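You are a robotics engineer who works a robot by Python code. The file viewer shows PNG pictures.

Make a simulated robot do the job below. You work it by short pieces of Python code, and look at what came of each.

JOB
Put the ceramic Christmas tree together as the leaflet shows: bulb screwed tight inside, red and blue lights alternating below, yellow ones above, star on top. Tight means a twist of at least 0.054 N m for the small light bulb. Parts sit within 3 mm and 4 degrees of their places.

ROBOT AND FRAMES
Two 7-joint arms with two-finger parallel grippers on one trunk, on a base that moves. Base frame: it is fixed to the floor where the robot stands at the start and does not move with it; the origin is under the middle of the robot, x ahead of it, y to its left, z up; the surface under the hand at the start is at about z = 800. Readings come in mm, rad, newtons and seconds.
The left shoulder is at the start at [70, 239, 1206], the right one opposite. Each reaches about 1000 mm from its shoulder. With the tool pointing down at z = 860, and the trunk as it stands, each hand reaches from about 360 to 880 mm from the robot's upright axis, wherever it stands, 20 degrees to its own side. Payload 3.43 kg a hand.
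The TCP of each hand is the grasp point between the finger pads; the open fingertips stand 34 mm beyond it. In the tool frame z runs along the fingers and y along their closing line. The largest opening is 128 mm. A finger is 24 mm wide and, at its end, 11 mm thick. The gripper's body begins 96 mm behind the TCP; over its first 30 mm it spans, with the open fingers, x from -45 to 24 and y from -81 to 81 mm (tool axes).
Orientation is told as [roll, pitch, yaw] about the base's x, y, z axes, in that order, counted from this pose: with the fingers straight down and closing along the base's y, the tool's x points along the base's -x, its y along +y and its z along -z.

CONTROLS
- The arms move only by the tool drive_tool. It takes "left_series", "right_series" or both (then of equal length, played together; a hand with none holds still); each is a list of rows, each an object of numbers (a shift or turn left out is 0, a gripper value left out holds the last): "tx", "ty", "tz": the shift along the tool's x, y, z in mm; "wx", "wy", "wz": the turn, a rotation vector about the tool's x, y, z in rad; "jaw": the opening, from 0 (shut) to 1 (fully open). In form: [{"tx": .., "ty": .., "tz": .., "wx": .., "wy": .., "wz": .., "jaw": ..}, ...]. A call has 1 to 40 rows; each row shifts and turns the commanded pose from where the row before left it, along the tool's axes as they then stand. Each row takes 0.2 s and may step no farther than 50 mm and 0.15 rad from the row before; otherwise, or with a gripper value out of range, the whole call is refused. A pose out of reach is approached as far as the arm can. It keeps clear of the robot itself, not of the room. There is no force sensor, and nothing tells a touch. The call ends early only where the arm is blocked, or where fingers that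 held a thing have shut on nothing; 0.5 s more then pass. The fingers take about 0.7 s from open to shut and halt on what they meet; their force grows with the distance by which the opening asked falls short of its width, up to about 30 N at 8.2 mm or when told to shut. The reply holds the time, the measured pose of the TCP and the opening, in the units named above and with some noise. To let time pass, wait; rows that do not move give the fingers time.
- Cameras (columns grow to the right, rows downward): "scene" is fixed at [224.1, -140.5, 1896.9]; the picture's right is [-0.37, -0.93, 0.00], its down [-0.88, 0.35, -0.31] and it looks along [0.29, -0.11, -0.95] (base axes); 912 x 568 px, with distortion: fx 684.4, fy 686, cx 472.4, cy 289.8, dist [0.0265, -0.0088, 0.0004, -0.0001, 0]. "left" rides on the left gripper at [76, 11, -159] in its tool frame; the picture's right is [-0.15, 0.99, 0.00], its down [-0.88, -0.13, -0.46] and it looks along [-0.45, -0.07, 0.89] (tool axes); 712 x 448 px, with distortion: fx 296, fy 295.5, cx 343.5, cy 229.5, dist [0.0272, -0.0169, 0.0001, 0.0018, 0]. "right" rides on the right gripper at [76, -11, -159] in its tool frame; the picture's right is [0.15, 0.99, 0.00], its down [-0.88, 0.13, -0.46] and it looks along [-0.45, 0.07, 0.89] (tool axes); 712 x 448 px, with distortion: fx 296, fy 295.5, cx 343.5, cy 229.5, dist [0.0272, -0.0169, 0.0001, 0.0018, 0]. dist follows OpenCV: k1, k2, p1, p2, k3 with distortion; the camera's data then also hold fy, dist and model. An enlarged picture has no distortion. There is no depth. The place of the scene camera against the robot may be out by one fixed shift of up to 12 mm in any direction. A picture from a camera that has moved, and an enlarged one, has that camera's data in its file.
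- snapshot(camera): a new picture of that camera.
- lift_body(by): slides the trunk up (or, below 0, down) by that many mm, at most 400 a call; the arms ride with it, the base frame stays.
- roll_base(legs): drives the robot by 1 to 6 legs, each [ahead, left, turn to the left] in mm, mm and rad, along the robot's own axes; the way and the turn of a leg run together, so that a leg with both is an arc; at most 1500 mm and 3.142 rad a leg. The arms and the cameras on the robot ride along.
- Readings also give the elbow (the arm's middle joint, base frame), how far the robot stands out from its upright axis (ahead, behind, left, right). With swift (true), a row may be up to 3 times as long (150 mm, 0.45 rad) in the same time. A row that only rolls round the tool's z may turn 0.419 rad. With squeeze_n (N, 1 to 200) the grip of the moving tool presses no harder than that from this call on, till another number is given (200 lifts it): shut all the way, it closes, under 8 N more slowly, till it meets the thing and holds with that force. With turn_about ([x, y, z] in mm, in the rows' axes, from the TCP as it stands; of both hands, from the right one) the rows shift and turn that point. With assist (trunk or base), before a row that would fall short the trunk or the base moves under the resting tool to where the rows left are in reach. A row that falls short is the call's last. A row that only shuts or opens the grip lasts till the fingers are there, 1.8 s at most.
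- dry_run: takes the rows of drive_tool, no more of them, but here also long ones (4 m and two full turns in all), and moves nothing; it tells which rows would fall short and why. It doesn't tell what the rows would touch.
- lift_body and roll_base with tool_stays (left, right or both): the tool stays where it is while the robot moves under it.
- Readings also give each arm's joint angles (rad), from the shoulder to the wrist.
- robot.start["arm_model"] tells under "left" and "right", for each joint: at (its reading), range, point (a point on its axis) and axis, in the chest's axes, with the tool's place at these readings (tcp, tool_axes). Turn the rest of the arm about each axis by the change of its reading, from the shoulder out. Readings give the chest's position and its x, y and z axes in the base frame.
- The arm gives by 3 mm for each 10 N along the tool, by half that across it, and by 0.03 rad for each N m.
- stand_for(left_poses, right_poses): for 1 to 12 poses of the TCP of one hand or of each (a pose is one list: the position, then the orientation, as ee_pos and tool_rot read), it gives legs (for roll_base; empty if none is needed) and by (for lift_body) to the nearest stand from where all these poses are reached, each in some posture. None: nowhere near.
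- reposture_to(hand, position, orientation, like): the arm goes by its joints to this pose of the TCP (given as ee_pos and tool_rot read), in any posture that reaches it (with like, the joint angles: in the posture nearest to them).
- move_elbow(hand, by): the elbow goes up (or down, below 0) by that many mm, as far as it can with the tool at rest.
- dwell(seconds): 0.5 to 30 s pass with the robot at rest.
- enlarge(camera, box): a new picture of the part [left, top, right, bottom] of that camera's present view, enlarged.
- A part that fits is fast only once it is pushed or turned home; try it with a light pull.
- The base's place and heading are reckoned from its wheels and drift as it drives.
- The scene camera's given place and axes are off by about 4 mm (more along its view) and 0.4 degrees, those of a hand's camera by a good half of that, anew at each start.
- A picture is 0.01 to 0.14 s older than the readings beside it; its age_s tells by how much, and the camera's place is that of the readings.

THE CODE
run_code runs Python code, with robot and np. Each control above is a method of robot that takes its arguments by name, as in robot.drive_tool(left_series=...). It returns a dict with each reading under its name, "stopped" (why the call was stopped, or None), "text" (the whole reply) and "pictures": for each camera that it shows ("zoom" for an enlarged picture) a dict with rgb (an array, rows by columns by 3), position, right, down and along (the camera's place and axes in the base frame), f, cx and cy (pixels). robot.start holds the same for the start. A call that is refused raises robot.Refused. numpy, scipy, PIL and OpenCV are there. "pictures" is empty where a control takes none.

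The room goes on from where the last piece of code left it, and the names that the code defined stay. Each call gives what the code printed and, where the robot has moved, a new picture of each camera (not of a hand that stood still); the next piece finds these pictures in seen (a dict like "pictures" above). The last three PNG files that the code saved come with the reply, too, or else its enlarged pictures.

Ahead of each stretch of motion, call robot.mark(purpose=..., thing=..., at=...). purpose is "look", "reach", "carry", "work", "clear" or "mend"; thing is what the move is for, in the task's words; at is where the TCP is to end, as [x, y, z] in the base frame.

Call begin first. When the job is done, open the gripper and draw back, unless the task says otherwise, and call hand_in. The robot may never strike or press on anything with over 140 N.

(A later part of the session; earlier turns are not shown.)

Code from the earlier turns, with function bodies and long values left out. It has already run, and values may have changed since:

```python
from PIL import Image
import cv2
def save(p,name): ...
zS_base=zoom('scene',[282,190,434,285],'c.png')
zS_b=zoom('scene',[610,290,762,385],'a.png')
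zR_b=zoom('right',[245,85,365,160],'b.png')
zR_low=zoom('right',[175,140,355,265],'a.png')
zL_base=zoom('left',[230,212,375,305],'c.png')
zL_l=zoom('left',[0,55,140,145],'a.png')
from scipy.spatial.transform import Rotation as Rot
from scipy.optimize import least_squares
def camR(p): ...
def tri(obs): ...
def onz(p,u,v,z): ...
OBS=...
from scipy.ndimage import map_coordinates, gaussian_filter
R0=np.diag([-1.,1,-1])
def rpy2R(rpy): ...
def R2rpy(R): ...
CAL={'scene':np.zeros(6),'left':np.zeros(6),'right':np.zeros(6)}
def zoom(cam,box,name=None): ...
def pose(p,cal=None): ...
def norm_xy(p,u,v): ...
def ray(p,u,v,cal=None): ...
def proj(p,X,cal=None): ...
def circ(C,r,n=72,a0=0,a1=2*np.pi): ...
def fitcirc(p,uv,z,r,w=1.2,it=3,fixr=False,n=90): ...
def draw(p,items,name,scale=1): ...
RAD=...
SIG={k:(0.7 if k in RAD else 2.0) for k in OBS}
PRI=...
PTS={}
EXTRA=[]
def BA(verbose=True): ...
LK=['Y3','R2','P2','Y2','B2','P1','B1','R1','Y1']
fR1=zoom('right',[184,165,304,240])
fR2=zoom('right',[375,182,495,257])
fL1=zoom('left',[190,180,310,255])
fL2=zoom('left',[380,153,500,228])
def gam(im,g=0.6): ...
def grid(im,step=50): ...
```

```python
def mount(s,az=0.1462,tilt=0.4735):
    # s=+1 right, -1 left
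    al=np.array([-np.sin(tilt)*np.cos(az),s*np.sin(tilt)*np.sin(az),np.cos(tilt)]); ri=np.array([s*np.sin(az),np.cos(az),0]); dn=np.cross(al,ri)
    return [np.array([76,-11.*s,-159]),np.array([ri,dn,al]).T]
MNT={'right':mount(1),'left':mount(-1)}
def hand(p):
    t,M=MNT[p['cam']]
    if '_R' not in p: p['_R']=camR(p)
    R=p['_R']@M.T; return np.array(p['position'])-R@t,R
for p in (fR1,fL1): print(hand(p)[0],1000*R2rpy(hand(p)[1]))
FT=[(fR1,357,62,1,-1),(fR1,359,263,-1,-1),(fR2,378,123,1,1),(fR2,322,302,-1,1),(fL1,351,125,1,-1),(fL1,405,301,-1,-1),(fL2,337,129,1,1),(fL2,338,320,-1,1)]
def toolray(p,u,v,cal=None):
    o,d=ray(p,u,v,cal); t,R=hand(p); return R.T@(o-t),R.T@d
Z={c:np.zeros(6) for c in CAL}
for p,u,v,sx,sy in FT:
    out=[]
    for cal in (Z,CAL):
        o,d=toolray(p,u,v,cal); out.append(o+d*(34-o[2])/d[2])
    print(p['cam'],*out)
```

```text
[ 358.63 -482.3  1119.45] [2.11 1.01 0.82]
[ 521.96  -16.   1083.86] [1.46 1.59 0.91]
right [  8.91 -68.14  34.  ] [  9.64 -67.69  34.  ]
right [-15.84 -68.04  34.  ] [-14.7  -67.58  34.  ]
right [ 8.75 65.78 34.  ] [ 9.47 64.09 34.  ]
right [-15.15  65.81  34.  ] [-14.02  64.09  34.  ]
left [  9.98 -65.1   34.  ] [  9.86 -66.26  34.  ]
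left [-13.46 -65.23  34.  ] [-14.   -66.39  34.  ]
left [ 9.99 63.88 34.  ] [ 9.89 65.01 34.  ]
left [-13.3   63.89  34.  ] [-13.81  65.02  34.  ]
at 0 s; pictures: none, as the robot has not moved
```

```python
CAL['mleft']=np.zeros(6);CAL['mright']=np.zeros(6);CAL['fin']=np.zeros(6)
PRI['mleft']=PRI['mright']=np.array([.8,.8,.8,.002,.002,.002]);PRI['fin']=np.array([.3,.7,.4,1,1,1])
def hand(p,cal=None):
    t,M=MNT[p['cam']]; m=(cal or CAL)['m'+p['cam']]
    if '_R' not in p: p['_R']=camR(p)
    R=p['_R']@(Rot.from_rotvec(m[3:]).as_matrix()@M).T; return np.array(p['position'])-R@(t+m[:3]),R
def toolray(p,u,v,cal=None):
    o,d=ray(p,u,v,cal); t,R=hand(p,cal); return R.T@(o-t),R.T@d
def efin(cal,P):
    r=[];g=cal['fin']
    for p,u,v,sx,sy in FT:
        t,R=hand(p,cal); r.append((proj(p,t+R@np.array([sx*(11.8+g[0]),sy*(64.5+g[1]),33.7+g[2]]),cal)-[u,v])/2.5)
    return np.array(r)
EXTRA.append(efin)
def BA(verbose=True):
    keys=[k for k in OBS if len(OBS[k])>1]; cams=list(CAL); n=6*len(cams)
    x0=np.concatenate([CAL[c] for c in cams]+[PTS[k] if k in PTS else tri(OBS[k])[0] for k in keys])
    def un(x): return {c:x[6*i:6*i+6] for i,c in enumerate(cams)},{k:x[n+3*i:n+3+3*i] for i,k in enumerate(keys)}
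    def f(x):
        cal,P=un(x); r=[cal[c]/PRI[c] for c in cams]
        for k in keys:
            for p,u,v in OBS[k]: r.append((proj(p,P[k],cal)-[u,v])/SIG.get(k,1.0))
        for e in EXTRA: r.append(np.atleast_1d(e(cal,P)).ravel())
        return np.concatenate(r)
    s=least_squares(f,x0,x_scale=np.concatenate([PRI[c] for c in cams]+[np.ones(3*len(keys))]),loss='soft_l1',f_scale=2,max_nfev=15)
    cal,P=un(s.x); CAL.update(cal); PTS.update(P)
    sd=np.sqrt(np.diag(np.linalg.inv(s.jac.T@s.jac))); sc,sp=un(sd)
    for c in cams: print(c,cal[c][:3],np.degrees(cal[c][3:]),'sd',sc[c][:3],np.degrees(sc[c][3:]) if c!='fin' else '')
    if verbose:
        for k in keys:
            if verbose is True or k in verbose: print(k,P[k],'sd',sp[k],[round(float(np.linalg.norm(proj(p,P[k])-[u,v])),1) for p,u,v in OBS[k]])
    print('cost',2*s.cost,len(s.fun)-len(s.x))
BA()
S0=dict(robot.start['pictures']['scene']);S0['cam']='scene'
Rr0=dict(robot.start['pictures']['right']);Rr0['cam']='right'
L0=dict(robot.start['pictures']['left']);L0['cam']='left'
print('table corner',tri([(S0,141,402),(Rr0,702,299),(L0,554,146)]))
# leaflet
zl=zoom('scene',[210,0,500,160])
def pl(a,b): return np.cross(ray(zl,*a)[1],ray(zl,*b)[1])
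up=np.cross(pl((128,493),(14,0)),pl((871,500),(883,0)));up/=np.linalg.norm(up);up*=np.sign(up[2]);print('leaflet up',up)
A=onz(zl,128,493,800);B=onz(zl,871,500,800);print(A,B,np.linalg.norm(A-B))
nrm=np.cross(B-A,up);nrm/=np.linalg.norm(nrm)
o,d=ray(zl,883,0);print('top seen',o+d*((A-o)@nrm)/(d@nrm))
def rect(p,O,ex,ey,x0,x1,y0,y1,s):
    xs=np.arange(x0,x1,1/s);ys=np.arange(y1,y0,-1/s);X,Y=np.meshgrid(xs,ys)
    q=proj(p,O+X[...,None]*ex+Y[...,None]*ey).astype(np.float32)
    return cv2.remap(p['rgb'].astype(np.uint8),q[...,0],q[...,1],cv2.INTER_CUBIC)
def side(p,C,hw,z0,z1,s,step=5):
    o,_=pose(p);d=np.array([C[0]-o[0],C[1]-o[1],0]);d/=np.linalg.norm(d);ex=np.cross(d,[0,0,1.])
    im=gam(rect(p,np.array([C[0],C[1],0.]),ex,np.array([0,0,1.]),-hw,hw,z0,z1,s),0.8).copy()
    for z in range(int(np.ceil(z0/step)*step),int(z1),step):
        y=int(round((z1-z)*s));cv2.line(im,(0,y),(14,y),(0,255,255),1);cv2.line(im,(int(hw*s)-3,y),(int(hw*s)+3,y),(0,255,255),1);cv2.putText(im,str(z),(16,y+4),0,0.4,(0,0,0),1)
    return im
Image.fromarray(np.hstack([side(zL_l,PTS[k],12,815,856,12) for k in ('R2','P2','B1')])).save('a.png')
```

```text
scene [-4.01  1.49  5.53] [ 0.09  0.01 -0.05] sd [2.9  3.12 2.58] [0.17 0.15 0.11]
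left [ 0.39 -0.85 -2.7 ] [ 0.05 -0.01  0.03] sd [0.9  0.88 1.67] [0.13 0.12 0.09]
right [ 1.06 -2.13  4.22] [0.15 0.   0.05] sd [0.95 0.94 1.68] [0.13 0.14 0.1 ]
mleft [0.14 0.03 0.11] [-0.    0.01 -0.  ] sd [0.68 0.73 0.7 ] [0.11 0.11 0.1 ]
mright [0.3  0.3  0.26] [-0.03  0.03  0.01] sd [0.7  0.75 0.7 ] [0.11 0.11 0.1 ]
fin [-0.02  0.49 -0.09] [0. 0. 0.] sd [0.13 0.51 0.4 ] 
up_top [ 549.28 -382.12  916.72] sd [1.11 0.88 1.93] [0.2, 0.1, 0.1]
up_a [ 494.19 -390.12  836.32] sd [1.11 0.93 2.15] [0.4, 0.0, 0.4]
up_b [ 569.82 -330.26  836.37] sd [1.22 0.88 2.16] [0.2, 0.3, 0.3]
up_c [ 583.91 -425.67  836.31] sd [1.27 1.04 2.16] [0.1, 0.1]
sock [ 712.83 -119.54  862.87] sd [1.95 0.99 2.71] [0.1, 0.1]
lo_a [ 559.61 -540.45  835.57] sd [1.36 1.31 2.43] [0.0, 0.0]
lo_top [ 490.79 -598.23  923.54] sd [1.25 1.31 2.2 ] [0.0, 0.0]
bulb [ 336.25 -574.28  862.18] sd [1.16 1.55 3.83] [1.2, 1.0]
star [ 361.47 -508.59  872.11] sd [1.12 1.14 2.9 ] [1.2, 1.0]
Y3 [ 363.7  -436.74  849.69] sd [1.08 1.02 2.09] [0.8, 0.8]
R2 [ 377.6  -401.57  849.68] sd [1.06 0.95 2.09] [0.4, 0.1, 0.3]
P2 [ 391.58 -366.43  849.67] sd [1.05 0.9  2.08] [0.4, 0.6, 0.4]
Y2 [ 405.54 -331.34  849.72] sd [1.05 0.87 2.08] [0.3, 0.4, 0.2]
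B2 [ 419.51 -296.14  849.67] sd [1.05 0.84 2.08] [0.4, 0.6, 0.6]
P1 [ 419.38 -417.95  849.75] sd [1.08 0.99 2.09] [1.9, 1.2, 0.9]
B1 [ 433.26 -382.82  849.69] sd [1.08 0.94 2.09] [1.6, 0.7, 1.0]
R1 [ 447.2 -347.6  849.7] sd [1.08 0.89 2.08] [1.8, 0.4, 1.3]
Y1 [ 461.2  -312.71  849.73] sd [1.1  0.89 2.09] [1.6, 1.4]
blk1 [ 408.36 -270.11  822.52] sd [1.07 0.87 2.23] [0.3, 1.4, 0.7]
blk2 [ 363.99 -611.3   822.53] sd [1.17 1.52 2.24] [1.0, 0.9]
cost 19.634698430404924 70
table corner (array([576.4 , 287.91, 798.5 ]), [1.0, 2.7, 1.7])
leaflet up [ 0.47 -0.2   0.86]
[945.79   2.24 800.  ] [ 785.41 -388.47  800.  ] 422.34971300901617
top seen [ 915.07 -442.15 1035.27]
at 0 s; pictures: a.png
```

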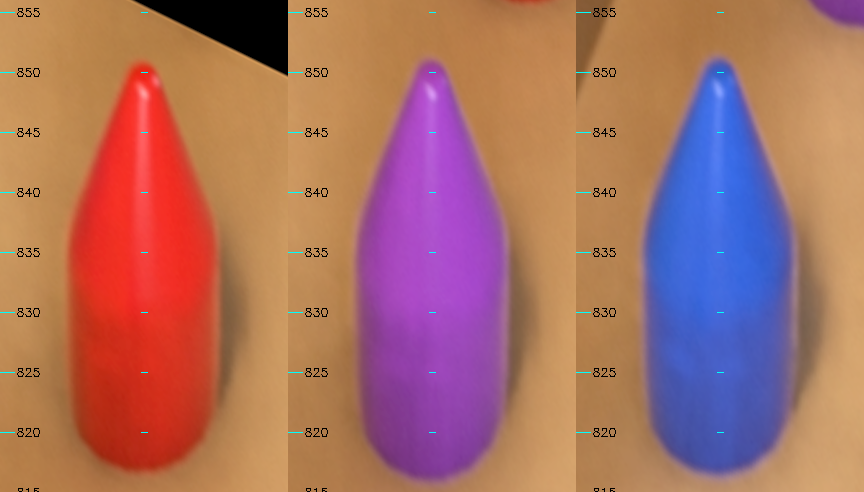

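```python
S=PTS['sock']
for nm,uvS,uvL,r in (('step_top',(429,236),(331,287),42),('ring',(435,254),(336,264),65)):
    o=[]
    X,_=tri([(zS_base,*uvS),(zL_base,*uvL)]);print(nm,X)
    for p,uv in ((zS_base,uvS),(zL_base,uvL)):
        q,rr,e,fr=fitcirc(p,uv,X[2],r,w=2.0,it=4);print(q,rr,e,fr);o.append((p,*q))
    print(tri(o))
c=lambda z,r:circ([S[0],S[1],z],r,60)
items=[c(S[2],12),c(839,12),c(839,41.5),c(830,45),c(830,65),c(800,78)]
draw(zS_base,items,'a.png');draw(zL_base,items,'b.png',1.3)
```

```text
step_top [ 713.55 -120.07  841.9 ]
[427.53 235.27] 41.94182612314823 0.055883128012126804 0.9777777777777777
[331.18 291.94] 42.111244671233024 0.07611071738326203 0.9111111111111111
(array([ 712.64, -119.59,  845.55]), [0.1, 0.1])
ring [ 713.48 -119.87  828.76]
[435.63 252.17] 66.99046921862391 0.18460477267873898 0.5
[336.39 263.75] 64.47462501918605 0.1913521837603156 0.3333333333333333
(array([ 714.75, -120.23,  826.8 ]), [1.0, 1.0])
at 0 s; pictures: a.png, b.png
```

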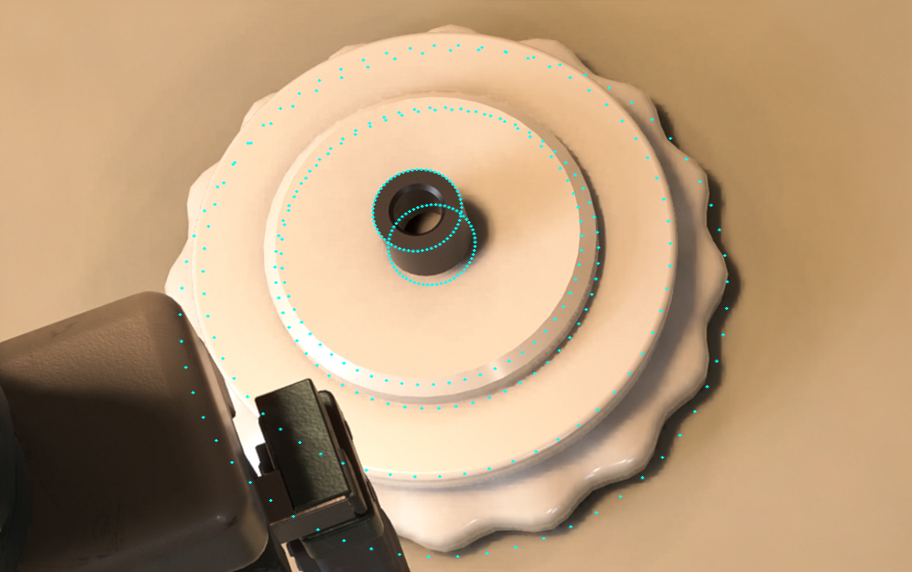

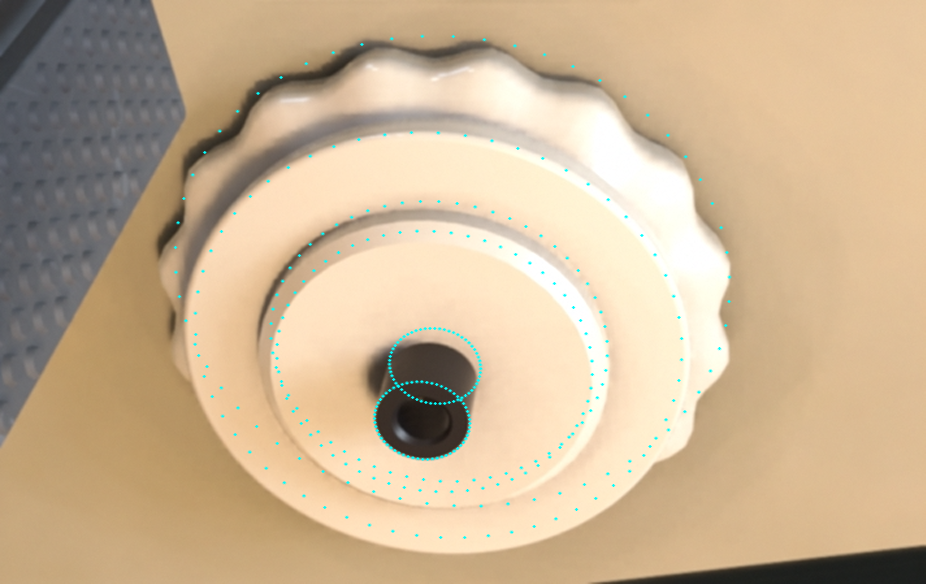

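```python
o=[]
for p in (zS_base,zL_base):
    q,rr,e,fr=fitcirc(p,proj(p,[S[0],S[1],835.5]),835.5,66,w=1.2,it=3);print(q,rr,e,fr);o.append((p,*q))
print(tri(o))
OBS['step']=[(zS_base,427.53,235.27),(zL_base,331.18,291.94)];SIG['step']=0.7
EXTRA.append(lambda cal,P:(P['step'][:2]-P['sock'][:2])/0.15)
from scipy.spatial.transform import Slerp
CMD={h:[np.array(robot.start[h+'_ee_pos'],float),rpy2R([0,0,0]),128.] for h in ('left','right')}
CMD['right'][0]=hand(fR1)[0];CMD['left'][0]=hand(fL1)[0]
LAST=robot.start
def down(yaw_deg): return rpy2R([0,0,np.radians(yaw_deg)])
def plan(h,wps,v=42,acc=16,blend=40,w=0.14,wz=0.30,vend=None):
    """wps: list of (pos,R,jaw mm) ; rounded corners, eased speed. returns list of poses"""
    W=[list(CMD[h])]
    for q in wps: W.append([np.array(q[0],float),W[-1][1] if q[1] is None else q[1],W[-1][2] if len(q)<3 or q[2] is None else q[2]])
    n=len(W)-1; sl=Slerp(np.arange(n+1),Rot.from_matrix([x[1] for x in W]))
    V=np.array([np.r_[x[0],i] for i,x in enumerate(W)]); L=np.linalg.norm(np.diff(V[:,:3],axis=0),axis=1)+1e-6
    pts=[];cur=V[0];t=np.linspace(0,1,200,endpoint=False)[:,None]
    for i in range(1,n):
        b=blend[i-1] if hasattr(blend,'__len__') else blend
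        a=V[i]+(V[i-1]-V[i])*min(b/L[i-1],0.5 if i>1 else 0.9);c=V[i]+(V[i+1]-V[i])*min(b/L[i],0.5 if i<n-1 else 0.9)
        pts+= [cur+(a-cur)*t,(1-t)**2*a+2*t*(1-t)*V[i]+t*t*c];cur=c
    pts+=[cur+(V[-1]-cur)*t,V[-1:]];P=np.vstack(pts);P[:,3]=np.clip(P[:,3],0,n);Rs=sl(P[:,3])
    ds=np.maximum(np.linalg.norm(np.diff(P[:,:3],axis=0),axis=1),(Rs[:-1].inv()*Rs[1:]).magnitude()*v/w)+1e-7
    s=np.r_[0,np.cumsum(ds)];sm=(s[1:]+s[:-1])/2
    vel=np.minimum(v,np.minimum(np.sqrt(2*acc*sm),np.sqrt(2*(vend or acc)*(s[-1]-sm))));T=np.r_[0,np.cumsum(ds/vel)]
    N=max(1,int(np.ceil(T[-1])));tt=np.linspace(0,T[-1],N+1)[1:]
    Q=np.stack([np.interp(tt,T,P[:,k]) for k in range(4)],1)
    return [(q[:3],sl(min(q[3],n)).as_matrix(),float(np.interp(q[3],np.arange(n+1),[x[2] for x in W]))) for q in Q]
def torows(h,poses):
    p,R,j=CMD[h];rows=[]
    for q,Q,k in poses:
        t=R.T@(q-p);wv=Rot.from_matrix(R.T@Q).as_rotvec()
        r={a:round(float(b),5) for a,b in zip(('tx','ty','tz','wx','wy','wz'),np.r_[t,wv]) if abs(b)>1e-5}
        if abs(k-j)>1e-6: r['jaw']=float(np.clip(k/128,0,1))
        rows.append(r or {'tx':0});p,R,j=q,Q,k
    return rows
LOG=[]
def run(left=None,right=None,dry=False,**kw):
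    global LAST
    D={h:list(x) for h,x in (('left',left),('right',right)) if x};n=max(len(x) for x in D.values())
    for h in D: D[h]+= [D[h][-1]]*(n-len(D[h]))
    a={h+'_series':torows(h,D[h]) for h in D}
    if dry: r=robot.dry_run(**a);print(n,'rows',r['text']);return r
    r=robot.drive_tool(**a,**kw);LAST=r
    print(n,'rows; t',r['time'],'stopped',r['stopped'])
    if r['stopped']: print(r['text'])
    for h in D:
        CMD[h]=list(D[h][-1])
        p=dict(robot.snapshot(camera=h)['pictures'][h]);p['cam']=h;t,R=hand(p);NOW[h]=p
        LOG.append((h,list(CMD[h]),p,np.array(r[h+'_ee_pos']),np.array(r[h+'_tool_rot']),r[h+'_opening'],r[h+'_joint angles']))
        print(h,'cmd',CMD[h][0],'cam-cmd',t-CMD[h][0],1000*Rot.from_matrix(R@CMD[h][1].T).as_rotvec(),'read-cmd',r[h+'_ee_pos']-CMD[h][0],1000*Rot.from_matrix(rpy2R(r[h+'_tool_rot'])@CMD[h][1].T).as_rotvec(),'open',r[h+'_opening'],'q',r[h+'_joint angles'])
    return r
NOW={'left':L0,'right':Rr0}
psi=np.radians(-60);RL=rpy2R([0,np.radians(-55),psi]);fw=np.array([np.cos(psi),np.sin(psi),0])
def lpress(zc): return np.array([S[0],S[1],zc])-22*fw-RL@np.array([12,0,34.])
print(lpress(836))
pl_=plan('left',[(lpress(836+30)-15*fw,RL,96)])
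Bp=PTS['bulb']
pr_=plan('right',[([Bp[0],Bp[1],930],down(0),46)])
r=run(left=pl_,right=pr_,dry=True);print(r)
```

```text
[433.86 249.58] 66.08088084189785 0.07143831521234745 0.4444444444444444
[335.01 276.32] 65.8881342402792 0.1362524691703868 0.5666666666666667
(array([ 712.35, -119.59,  836.44]), [0.1, 0.1])
[691.35 -82.33 865.33]
13 rows every row is in reach
{'stopped': None, 'text': 'every row is in reach', 'every row is in reach': '', 'pictures': {}}
at 0 s; pictures: scene
```

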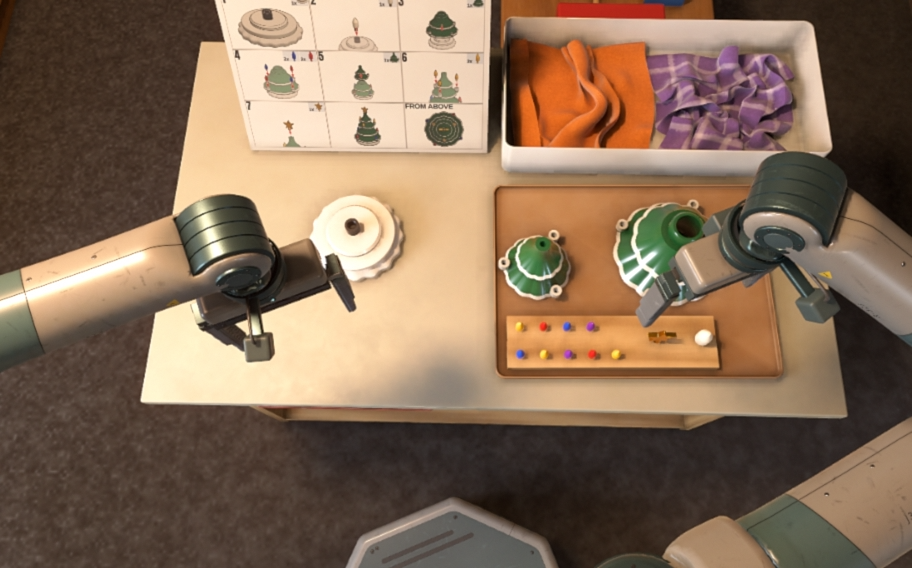

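```python
AM=robot.start['arm_model'];CH=np.array(robot.start['chest position'])+[3,0,1];CHR=np.array(robot.start['chest axes']).T
def fk(h,q):
    m=AM[h];R=np.eye(3);t=np.zeros(3);P=[];A=[]
    for i in range(7):
        p=np.array(m['point'][i]);a=np.array(m['axis'][i]);a=a/np.linalg.norm(a);P.append(R@p+t);A.append(R@a)
        Ri=Rot.from_rotvec(a*(q[i]-m['at'][i])).as_matrix();t=R@(p-Ri@p)+t;R=R@Ri
    return CH+CHR@(R@np.array(m['tcp'])+t),CHR@R@np.array(m['tool_axes']).T,CH+np.array(P)@CHR.T,np.array(A)@CHR.T
def sim(h,poses,q=None):
    q=np.array(LAST[h+'_joint angles'] if q is None else q,float)
    for p,R,_ in poses:
        for k in range(6):
            t,Rt,P,A=fk(h,q);J=np.vstack([np.cross(A,t-P).T/300,A.T]);e=np.r_[(p-t)/300,Rot.from_matrix(R@Rt.T).as_rotvec()]
            q+=J.T@np.linalg.solve(J@J.T+1e-4*np.eye(6),e)*(0.5 if k<2 else 1)
    return q,fk(h,q)[2][3],fk(h,q)[2][5]
print('left',sim('left',pl_))
q,*e=sim('right',pr_);print('right',q,e)
pp=plan('right',[([Bp[0],Bp[1],866],down(0),46),([Bp[0],Bp[1],960],None),([560,-200,980],None),([S[0],S[1],910],None)])
print(sim('right',pp))
```

```text
left (array([ 1.41,  0.45, -1.82,  1.69, -2.31,  0.38, -2.49]), array([ 466.03,  396.39, 1134.1 ]), array([ 587.16,   98.04, 1030.74]))
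right [ 0.6   1.85 -0.95  2.15 -1.55  1.17 -2.76] [array([  35.67, -658.09, 1296.36]), array([ 336.25, -574.26, 1166.01])]
(array([ 1.18,  0.29, -1.01,  1.28, -2.07,  1.86, -2.33]), array([ 466.6 , -337.17, 1066.17]), array([ 712.81, -119.53, 1146.01]))
at 0 s; pictures: none, as the robot has not moved
```

```python
def look(cam,X,name=None,wd=None):
    p=S0 if cam=='scene' else NOW[cam]
    H,W=p['rgb'].shape[:2];wd=wd or W/6;ht=wd*H/W
    u,v=proj(p,np.asarray(X,float));u=np.clip(u,wd/2,W-wd/2);v=np.clip(v,ht/2,H-ht/2)
    return zoom(cam,[u-wd/2,v-ht/2,u+wd/2,v+ht/2],name)
robot.mark(purpose='reach',thing='small light bulb',at=[float(Bp[0]),float(Bp[1]),862.])
r=run(right=plan('right',[([Bp[0],Bp[1],960],down(-20),50),([Bp[0],Bp[1],920],None,46)],blend=60))
R1=NOW['right']
z1_b=look('right',Bp+[0,0,-10],'a.png')
z1_s=look('right',PTS['star'],'b.png')
z1_S=look('scene',PTS['lo_top']+[0,0,-60],'c.png',wd=190)
```

```text
8 rows; t 2.8 stopped None
right cmd [ 336.25 -574.28  920.  ] cam-cmd [-3.47 -0.67 -0.16] [ 1.43 -2.74 -0.58] read-cmd [-1.85 -0.52 -1.6 ] [ 3.08 -3.24  2.07] open 45.8 q [0.574, 1.852, -0.96, 2.159, -1.571, 1.133, -2.403]
at 3 s; pictures: scene, right, a.png, b.png, c.png
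```

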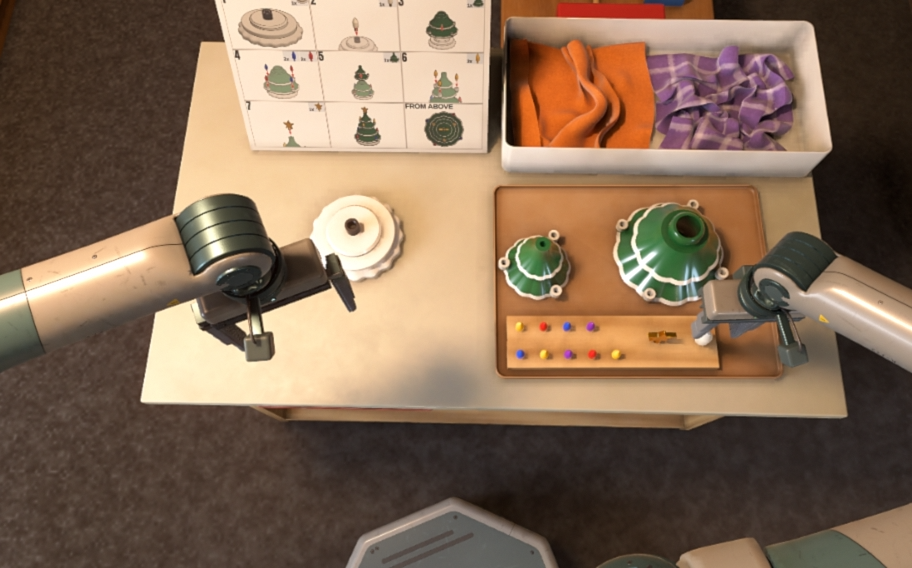

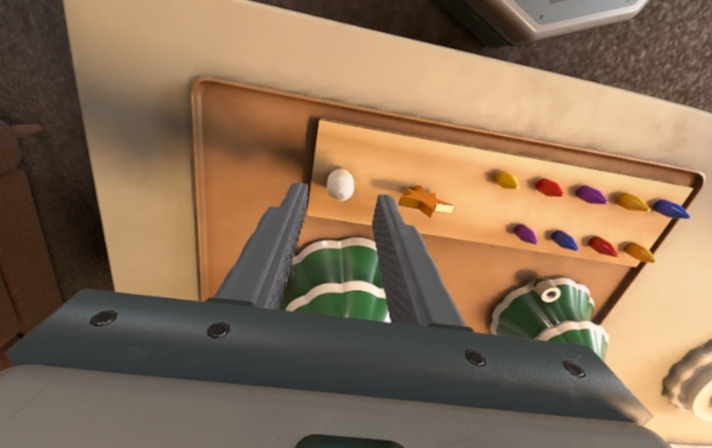

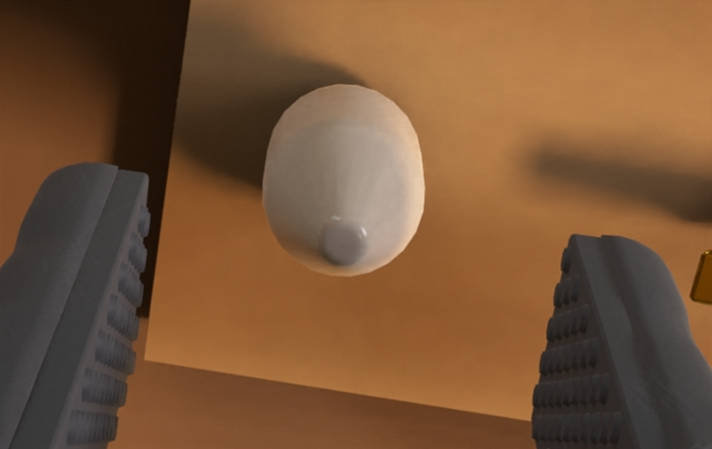

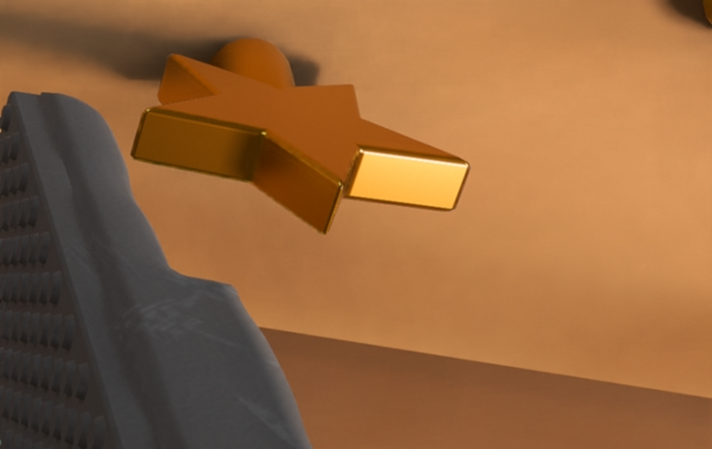

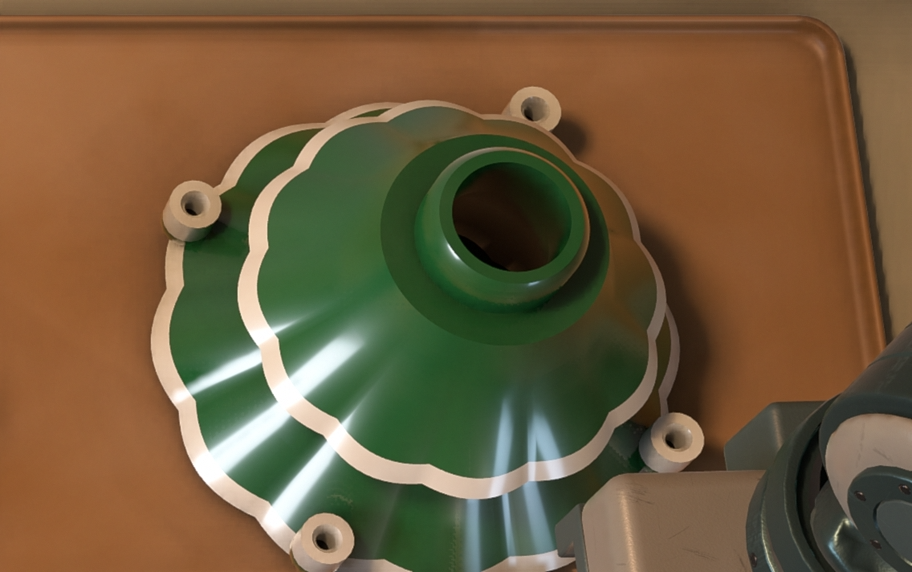

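```python
print(LAST['text'])
print(LAST['pictures'].keys(),[ (k,v['position']) for k,v in LAST['pictures'].items()], seen['right']['position'],R1['position'])
z1_l1=look('right',(PTS['R2']+PTS['P1'])/2+[0,0,-8],'a.png',wd=130)
z1_l2=look('right',(PTS['B2']+PTS['R1'])/2+[0,0,-8],'b.png',wd=140)
z1_u=look('right',PTS['up_a'],'c.png')
for k in LK+['blk1']: print(k,proj(z1_l1,PTS[k]),proj(z1_l2,PTS[k]))
print(proj(z1_b,PTS['bulb']),proj(z1_b,PTS['blk2']),proj(z1_s,PTS['star']),proj(z1_u,PTS['up_a']))
```

```text
time: 2.8
left_ee_pos: [522.2, -16.0, 1082.4]
left_tool_rot: [0.002, 0.002, 0.002]
left_opening: 127.8
left_joint angles: [1.861, 0.269, -1.63, 1.817, -1.297, 1.522, -1.607]
left_elbow: [473.9, 320.6, 1326.1]
right_ee_pos: [334.4, -574.8, 918.4]
right_tool_rot: [0.004, -0.002, -0.347]
right_opening: 45.8
right_joint angles: [0.574, 1.852, -0.96, 2.159, -1.571, 1.133, -2.403]
right_elbow: [36.0, -656.6, 1295.2]
right joints allow a turn about the tool's z of: [5.411, -0.524]
trunk travel left (down, up): [-686.0, 254.0]
robot x, y, heading: [-3.3, 0.7, 0.001]
stands out: [579.0, 299.0, 378.0, 735.0]
chest position: [3.5, -2.4, 1210.3]
chest axes: [[1.0, 0.0, -0.003], [0.0, 1.0, 0.002], [0.003, -0.002, 1.0]]
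dict_keys([]) [] [ 257.  -559.1 1078.4] [ 257.  -559.1 1078.4]
Y3 [220.04  71.18] [-254.15   -2.86]
R2 [461.56 112.8 ] [-31.34  35.53]
P2 [696.63 153.88] [185.51  73.43]
Y2 [925.87 194.03] [397.   110.47]
B2 [1149.58  232.87] [603.37 146.3 ]
P1 [320.69 374.1 ] [-161.3   276.59]
B1 [539.31 408.31] [ 40.38 308.15]
R1 [753.67 442.13] [238.14 339.35]
Y1 [961.03 475.89] [429.43 370.5 ]
blk1 [1171.3    71.59] [623.41  -2.48]
[358.32 252.8 ] [161.8  370.96] [357.93 225.08] [355.9  224.74]
at 3 s; pictures: a.png, b.png, c.png
```

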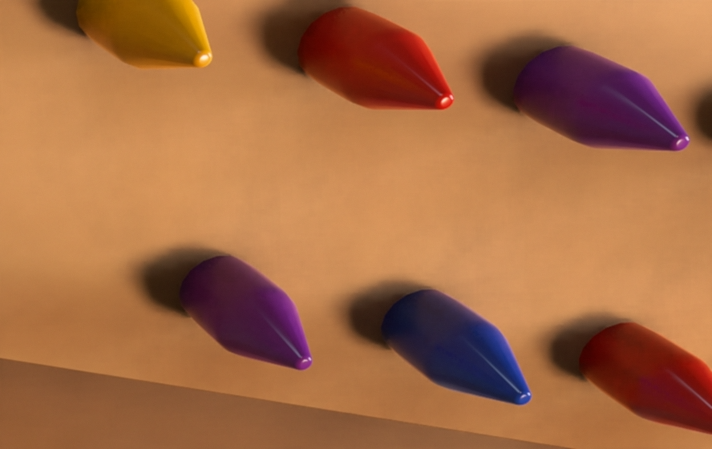

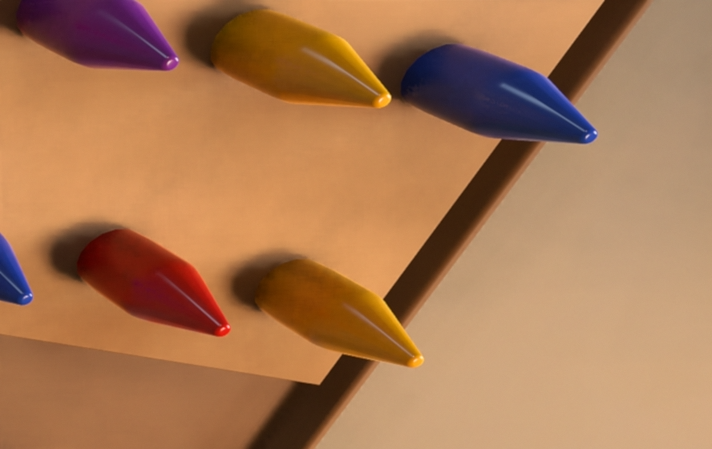

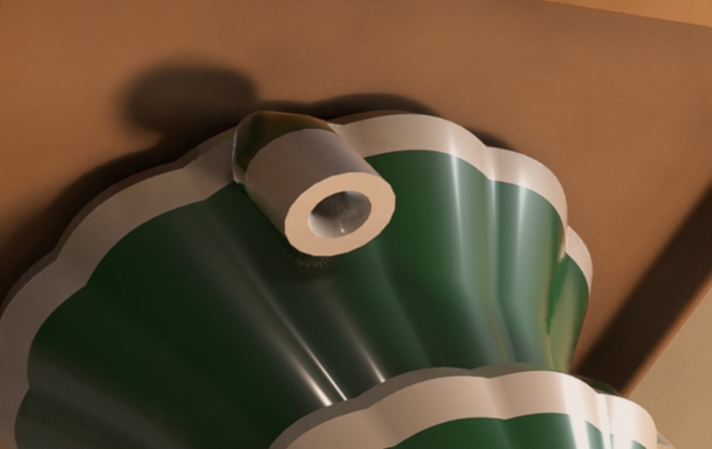

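```python
p=robot.snapshot(camera='left')['pictures']['left']
print([list(map(float,p[k])) for k in ('position','right','down','along')])
print([list(map(float,L0[k])) for k in ('position','right','down','along')])
z=zoom('left',[230,212,375,305]);print(fitcirc(z,(325,323),863,12),fitcirc(zL_base,(325,323),863,12))
z=zoom('scene',[282,190,434,285]);print(fitcirc(z,(417,209),863,12),fitcirc(zS_base,(417,209),863,12))
for rr in (robot.start,LAST):
    for h in ('left','right'):
        t,R,_,_=fk(h,rr[h+'_joint angles']);print(h,t,t-rr[h+'_ee_pos'],1000*(R2rpy(R)-rr[h+'_tool_rot']))
```

```text
[[446.4, -5.7, 1243.1], [0.1448, 0.9895, 0.002], [0.8817, -0.13, 0.4534], [0.4489, -0.0638, -0.8913]]
[[446.2, -5.3, 1243.0], [0.1448, 0.9895, 0.0012], [0.8813, -0.1295, 0.4544], [0.4498, -0.0647, -0.8908]]
(array([324.22, 324.09]), np.float64(11.651680921022), 0.06114509859307127, 0.9666666666666667) (array([324.23, 323.27]), np.float64(11.660868120797138), 0.06981245471176134, 0.9777777777777777)
(array([416.73, 209.63]), np.float64(11.826248958855821), 0.05633199235341202, 0.9888888888888889) (array([416.7 , 209.62]), np.float64(11.824691770881408), 0.06429061973631178, 0.9888888888888889)
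left [ 521.96  -13.68 1082.82] [-0.14  2.02  0.42] [-1.38 -5.17 -1.46]
right [ 358.61 -481.38 1118.38] [ 0.31  2.92 -0.32] [-0.61 -4.17  0.04]
left [ 522.14  -13.28 1083.  ] [-0.06  2.72  0.6 ] [-1.99 -4.22 -0.43]
right [ 334.07 -572.54  918.7 ] [-0.33  2.26  0.3 ] [-1.35 -1.28 -2.92]
at 3 s; pictures: 045_zoom.png, 046_zoom.png
```

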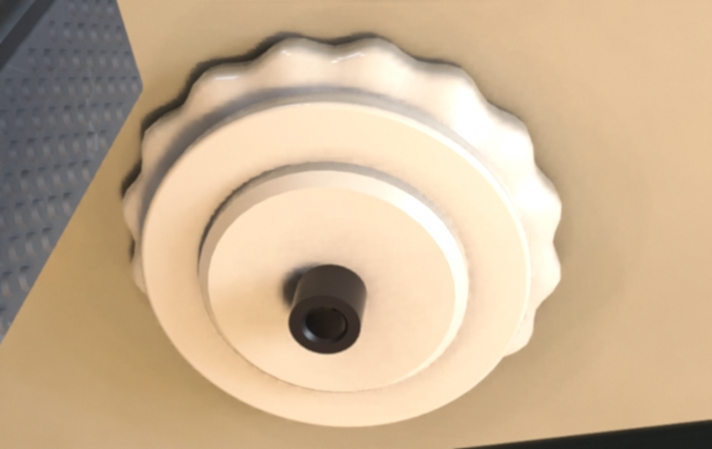

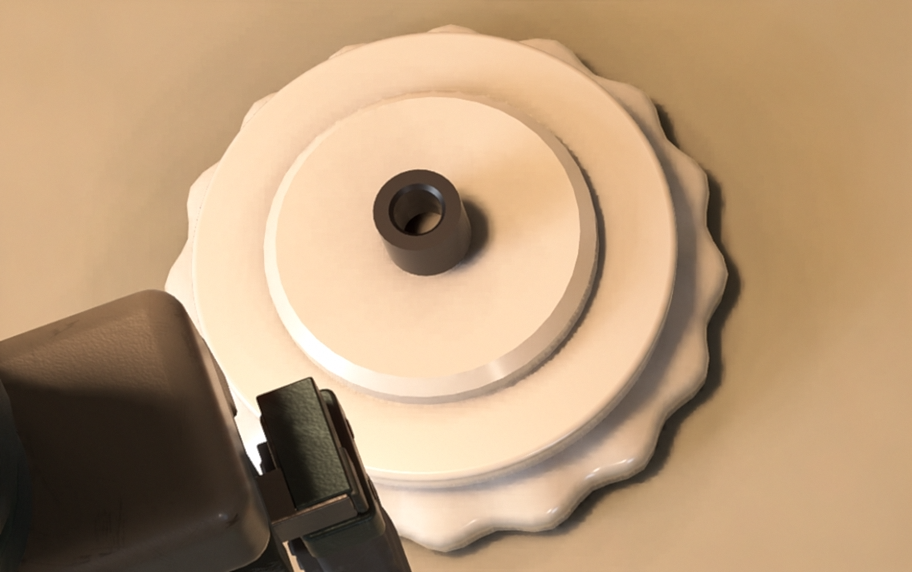

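```python
# stops: id -> dict(cam, t0,R0 (reading), d (6 correction), given (t,R))
STOPS={}
def sid(p): return (p['cam'],)+tuple(np.round(p['position'],1))+tuple(np.round(p['along'],4))
def givenhand(p):
    t,M=MNT[p['cam']];R=camR(p)@M.T;return np.array(p['position'])-R@t,R
def addstop(p,r):
    h=p['cam'];k=sid(p)
    if k not in STOPS: STOPS[k]=dict(cam=h,t0=np.array(r[h+'_ee_pos'],float),R0=rpy2R(r[h+'_tool_rot']),d=np.zeros(6),given=givenhand(p),time=r['time'])
addstop(L0,robot.start);addstop(Rr0,robot.start);addstop(R1,LAST)
STOPS[sid(S0)]=dict(cam='scene',t0=np.array(S0['position']),R0=camR(S0),d=np.zeros(6),time=0)
MNT['scene']=[np.zeros(3),np.eye(3)]
CAL={k:CAL[k] for k in ('scene','left','right','fin')}
PRI['left']=PRI['right']=np.array([2.2,2.2,3,.004,.004,.004])
def rv(w): return cv2.Rodrigues(np.asarray(w,float))[0]
def hand(p,cal=None):
    if '_k' not in p: p['_k']=sid(p)
    s=STOPS[p['_k']];return s['t0']+s['d'][:3],rv(s['d'][3:])@s['R0']
def pose(p,cal=None):
    t,R=hand(p);m,M=MNT[p['cam']];c=CAL[p['cam']];return t+R@(m+M@c[:3]),R@M@rv(c[3:])
FT=[f+(64.,) for f in FT]+[(z1_b,149,175,1,-1,23.),(z1_b,570,234,1,1,23.)]
def efin(cal,P):
    r=[];g=cal['fin']
    for p,u,v,sx,sy,hg in FT:
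        t,R=hand(p); r.append((proj(p,t+R@np.array([sx*(11.8+g[0]),sy*(hg+.5+g[1]),33.7+g[2]]))-[u,v])/2.0)
    return np.array(r)
EXTRA[2]=efin
def BA(verbose=True,sp=0.45,sr=0.0016):
    keys=[k for k in OBS if len(OBS[k])>1 or k in PTS]; cams=list(CAL); n=6*len(cams)
    ob=[(i,p,u,v,SIG.get(k,1.0)) for i,k in enumerate(keys) for p,u,v in OBS[k]]
    rep={}
    for o in ob: hand(o[1]);rep.setdefault(o[1]['_k'],o[1])
    al=list(rep);st=[k for k in al if k[0]!='scene'];m=n+6*len(st)
    ip=np.array([o[0] for o in ob]);ic=np.array([al.index(o[1]['_k']) for o in ob]);xy=np.array([norm_xy(*o[1:4]) for o in ob]);wt=np.array([o[1]['f']/o[4] for o in ob])
    x0=np.concatenate([CAL[c] for c in cams]+[STOPS[k]['d'] for k in st]+[PTS[k] if k in PTS else tri(OBS[k])[0] for k in keys])
    ss=np.array([sp]*3+[sr]*3)
    def f(x):
        for i,c in enumerate(cams): CAL[c]=x[6*i:6*i+6].copy()
        for i,k in enumerate(st): STOPS[k]['d']=x[n+6*i:n+6*i+6].copy()
        X=x[m:].reshape(-1,3);P=dict(zip(keys,X));po=[pose(rep[k]) for k in al]
        O=np.array([a for a,b in po])[ic];R=np.array([b for a,b in po])[ic];Y=np.einsum('ni,nij->nj',X[ip]-O,R)
        r=[CAL[c]/PRI[c] for c in cams]+[STOPS[k]['d']/ss for k in st]+[((Y[:,:2]/Y[:,2:]-xy)*wt[:,None]).ravel()]
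        for e in EXTRA: r.append(np.atleast_1d(e(CAL,P)).ravel())
        return np.concatenate(r)
    sc=np.concatenate([PRI[c] for c in cams]+[ss]*len(st)+[np.ones(3*len(keys))])
    s=least_squares(f,x0,x_scale=sc,max_nfev=4);s=least_squares(f,s.x,x_scale=sc,loss='soft_l1',f_scale=2,max_nfev=6);f(s.x)
    PTS.update(dict(zip(keys,s.x[m:].reshape(-1,3).copy())));sd=np.sqrt(np.diag(np.linalg.inv(s.jac.T@s.jac)))
    for i,c in enumerate(cams): print(c,CAL[c][:3],np.degrees(CAL[c][3:]),'sd',sd[6*i:6*i+3])
    for k in sorted(st,key=lambda k:STOPS[k]['time'])[-6:]:
        t,R=hand(rep[k]);g=STOPS[k]['given'];print(' stop',k[0],STOPS[k]['time'],'-read',STOPS[k]['d'][:3],1000*STOPS[k]['d'][3:],'-given',t-g[0],1000*Rot.from_matrix(R@g[1].T).as_rotvec())
    for i,k in enumerate(keys):
        if verbose is True or (verbose and k in verbose): print(k,PTS[k],'sd',sd[m+3*i:m+3*i+3],[round(float(np.linalg.norm(proj(p,PTS[k])-[u,v])),1) for p,u,v in OBS[k]])
    print('cost',round(2*s.cost,1),len(s.fun)-len(s.x))
for k,o in {'Y3':(z1_l1,203,60),'R2':(z1_l1,445,102),'P2':(z1_l1,680,143),'P1':(z1_l1,304,362),'B1':(z1_l1,523,398),'Y2':(z1_l2,382,100),'B2':(z1_l2,589,136),'R1':(z1_l2,223,330),'Y1':(z1_l2,416,361),'bulb':(z1_b,343,241),'blk2':(z1_b,145,360),'star':(z1_s,335,208)}.items(): OBS[k].append(o)
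def addc(k,p,r,uv=None,z=None,w=1.5,sig=0.7):
    z=PTS[k][2] if z is None else z
    q,rr,e,fr=fitcirc(p,proj(p,PTS[k]) if uv is None else uv,z,r,w=w,it=4);print('circle',k,p['cam'],q,'r',round(rr,2),round(e,2),round(fr,2))
    if fr>0.45: OBS.setdefault(k,[]).append((p,q[0],q[1]));SIG[k]=sig
    else: print('  rejected')
addc('up_a',z1_u,9.1,(340,214))
addc('lo_b',z1_S,9.1,(327,539),836);addc('lo_b',zR_low,9.1,(500,156),836)
addc('lo_c',z1_S,9.1,(677,437),836);addc('lo_c',zR_low,9.1,(199,87),836)
BA()
```

```text
circle up_a right [339.36 214.37] r 9.0 0.05 0.97
circle lo_b scene [327.13 537.91] r 9.07 0.06 0.96
circle lo_b right [498.75 156.41] r 9.04 0.1 0.79
circle lo_c scene [677.12 436.89] r 9.09 0.09 0.91
circle lo_c right [198.33  87.91] r 9.24 0.12 0.88
scene [-4.32  1.85  5.83] [ 0.1   0.05 -0.07] sd [2.6  3.02 1.41]
left [ 0.33 -1.06 -1.26] [0.09 0.01 0.05] sd [0.53 0.59 0.88]
right [ 1.6  -2.93  5.69] [ 0.07 -0.02  0.09] sd [0.46 0.5  0.9 ]
fin [-0.09  0.04 -0.11] [0. 0. 0.] sd [0.09 0.23 0.4 ]
 stop right 0.0 -read [ 0.2   0.01 -0.04] [ 0.02 -0.34  0.39] -given [-0.13 -1.99 -0.79] [-1.09  1.65  0.57]
 stop left 0.0 -read [-0.11  0.03  0.08] [ 0.16  0.16 -0.52] -given [ 0.04  0.33 -1.39] [-1.3  -0.43  0.57]
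 stop right 2.8 -read [-0.09 -0.05 -0.02] [-0.11  0.28 -0.5 ] -given [ 1.74 -0.38 -1.17] [ 0.81 -0.47  2.33]
up_top [ 550.16 -383.4   912.91] sd [0.69 0.51 1.14] [0.2, 0.1, 0.2]
up_a [ 494.85 -391.51  832.2 ] sd [0.72 0.47 1.26] [0.4, 0.0, 0.3, 0.1]
up_b [ 570.74 -331.4   832.24] sd [0.82 0.54 1.27] [0.2, 0.3, 0.2]
up_c [ 584.91 -427.17  832.19] sd [0.84 0.58 1.27] [0.1, 0.1]
sock [ 714.27 -119.89  858.57] sd [1.56 0.77 2.03] [0.1, 0.1]
lo_a [ 560.52 -542.38  831.55] sd [0.95 0.72 1.72] [0.0, 0.0]
lo_top [ 491.46 -600.3   919.94] sd [0.84 0.7  1.59] [0.0, 0.0]
bulb [ 336.15 -575.75  860.11] sd [0.7  0.53 1.81] [1.3, 1.5, 0.3]
star [ 361.73 -510.55  867.23] sd [0.65 0.44 1.37] [1.1, 1.6, 0.4]
Y3 [ 363.96 -438.35  845.67] sd [0.62 0.45 1.22] [1.1, 0.5, 0.3]
R2 [ 377.87 -403.02  845.69] sd [0.65 0.45 1.22] [0.6, 0.2, 0.0, 0.4]
P2 [ 391.87 -367.74  845.65] sd [0.66 0.47 1.21] [0.4, 0.6, 0.5, 0.1]
Y2 [ 405.82 -332.46  845.7 ] sd [0.68 0.49 1.21] [0.2, 0.4, 0.3, 0.3]
B2 [ 419.81 -297.07  845.68] sd [0.7  0.52 1.22] [0.7, 0.5, 0.8, 0.5]
P1 [ 419.68 -419.49  845.67] sd [0.69 0.47 1.22] [2.3, 0.8, 0.9, 0.8]
B1 [ 433.7  -384.2   845.66] sd [0.69 0.48 1.22] [1.5, 0.7, 1.1, 0.1]
R1 [ 447.68 -348.83  845.67] sd [0.71 0.5  1.22] [1.7, 0.5, 1.4, 0.1]
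Y1 [ 461.65 -313.63  845.77] sd [0.74 0.53 1.23] [1.8, 1.2, 0.4]
blk1 [ 408.67 -271.04  818.5 ] sd [0.76 0.57 1.39] [0.2, 1.5, 0.7]
blk2 [ 364.32 -613.51  818.52] sd [0.71 0.67 1.4 ] [1.2, 1.0, 0.7]
step [ 714.26 -119.92  840.9 ] sd [1.56 0.77 2.09] [0.0, 0.2]
lo_b [ 433.86 -531.08  830.59] sd [0.76 0.62 1.79] [0.1, 0.2]
lo_c [ 422.38 -657.98  830.3 ] sd [1.05 1.42 3.18] [0.0, 0.0]
cost 22.9 105
at 3 s; pictures: none, as the robot has not moved
```

```python
Bp=PTS['bulb'].copy()
print('table corner',tri([(S0,141,402),(Rr0,702,299),(L0,554,146)]))
c=lambda z,r,C=Bp:circ([C[0],C[1],z],r,48)
items=[c(Bp[2],2.8),c(840,11),c(820,9.5)]
draw(z1_b,items,'a.png',1.3);draw(zS_b,items,'b.png');draw(zR_b,items,'c.png',1.3)
t,R=hand(R1);print(t,t-CMD['right'][0],R.T@(Bp-t))
```

```text
table corner (array([577.3 , 289.08, 793.6 ]), [1.0, 2.6, 1.6])
[ 334.31 -574.85  918.38] [-1.95 -0.57 -1.62] [-1.94 -0.43 58.27]
at 3 s; pictures: a.png, b.png, c.png
```

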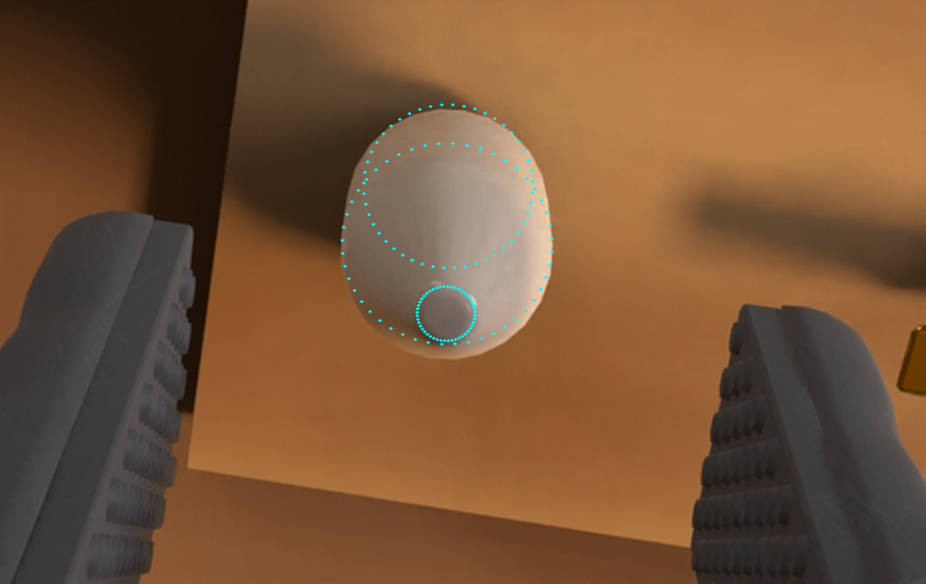

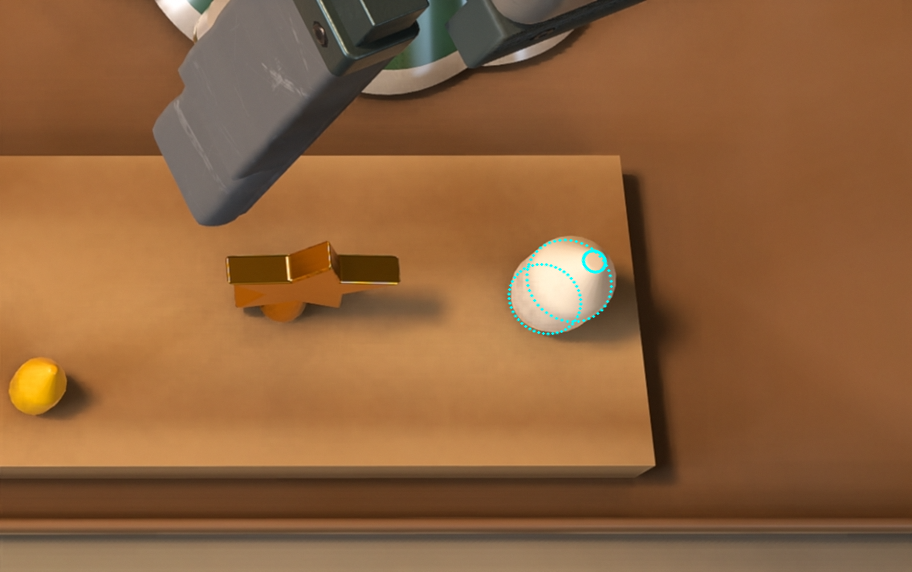

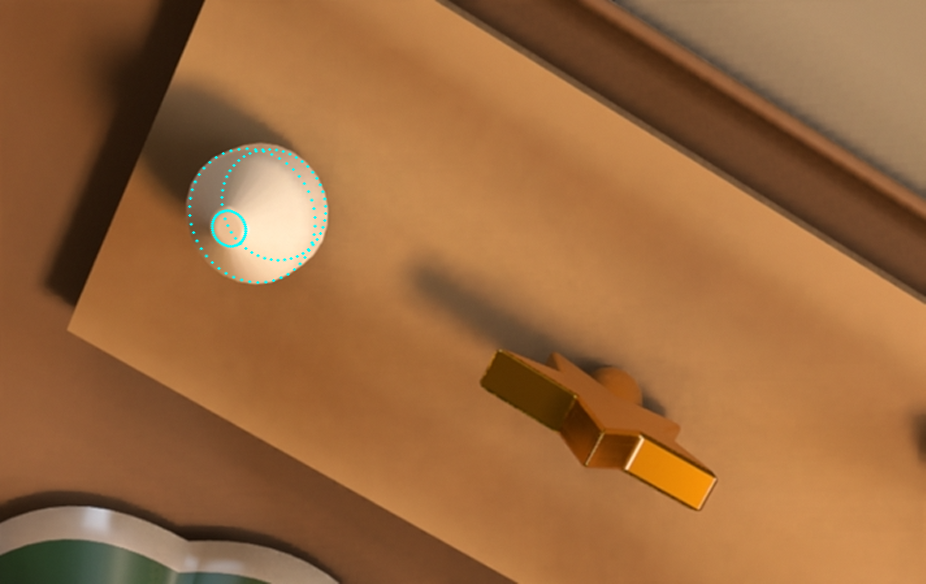

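```python
CMD['right'][0]=CMD['right'][0]+np.array([-0.13,-1.99,-0.79]);CMD['left'][0]=hand(L0)[0]
def run(left=None,right=None,dry=False,**kw):
    global LAST
    D={h:list(x) for h,x in (('left',left),('right',right)) if x};n=max(len(x) for x in D.values())
    for h in D: D[h]+= [D[h][-1]]*(n-len(D[h]))
    a={h+'_series':torows(h,D[h]) for h in D}
    if dry: r=robot.dry_run(**a);print(n,'rows',r['text']);return r
    r=robot.drive_tool(**a,**kw);LAST=r
    print(n,'rows; t',r['time'],'stopped',r['stopped'],'chest',r['chest position'])
    if r['stopped']: print(r['text'])
    for h in ('left','right'):
        p=dict(robot.snapshot(camera=h)['pictures'][h]);p['cam']=h;addstop(p,r);NOW[h]=p
    for h in D:
        CMD[h]=list(D[h][-1]);t,R=hand(NOW[h])
        LOG.append((h,list(CMD[h]),NOW[h],np.array(r[h+'_ee_pos']),np.array(r[h+'_tool_rot']),r[h+'_opening'],r[h+'_joint angles']))
        print(h,'at',t,np.degrees(r[h+'_tool_rot']),'read-cmd',t-CMD[h][0],1000*Rot.from_matrix(R@CMD[h][1].T).as_rotvec(),'open',r[h+'_opening'],'q',r[h+'_joint angles'])
    return r
G=np.array([335.8,-575.9,860])
robot.mark(purpose='reach',thing='small light bulb',at=G.tolist())
off=hand(R1)[0]-CMD['right'][0];print(off)
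r=run(right=plan('right',[(G-off,None)],v=20,acc=8))
z2_b=look('right',Bp+[0,0,-15],'a.png')
```

```text
[-1.82  1.42 -0.83]
6 rows; t 4.3 stopped None chest [3.6, -2.4, 1210.4]
right at [ 335.8 -575.9  859.7] [  0.29  -0.11 -19.88] read-cmd [-1.82  1.42 -1.13] [ 4.02 -3.59  2.07] open 45.8 q [0.517, 1.777, -1.031, 2.117, -1.684, 1.04, -2.365]
at 4 s; pictures: scene, right, a.png
```

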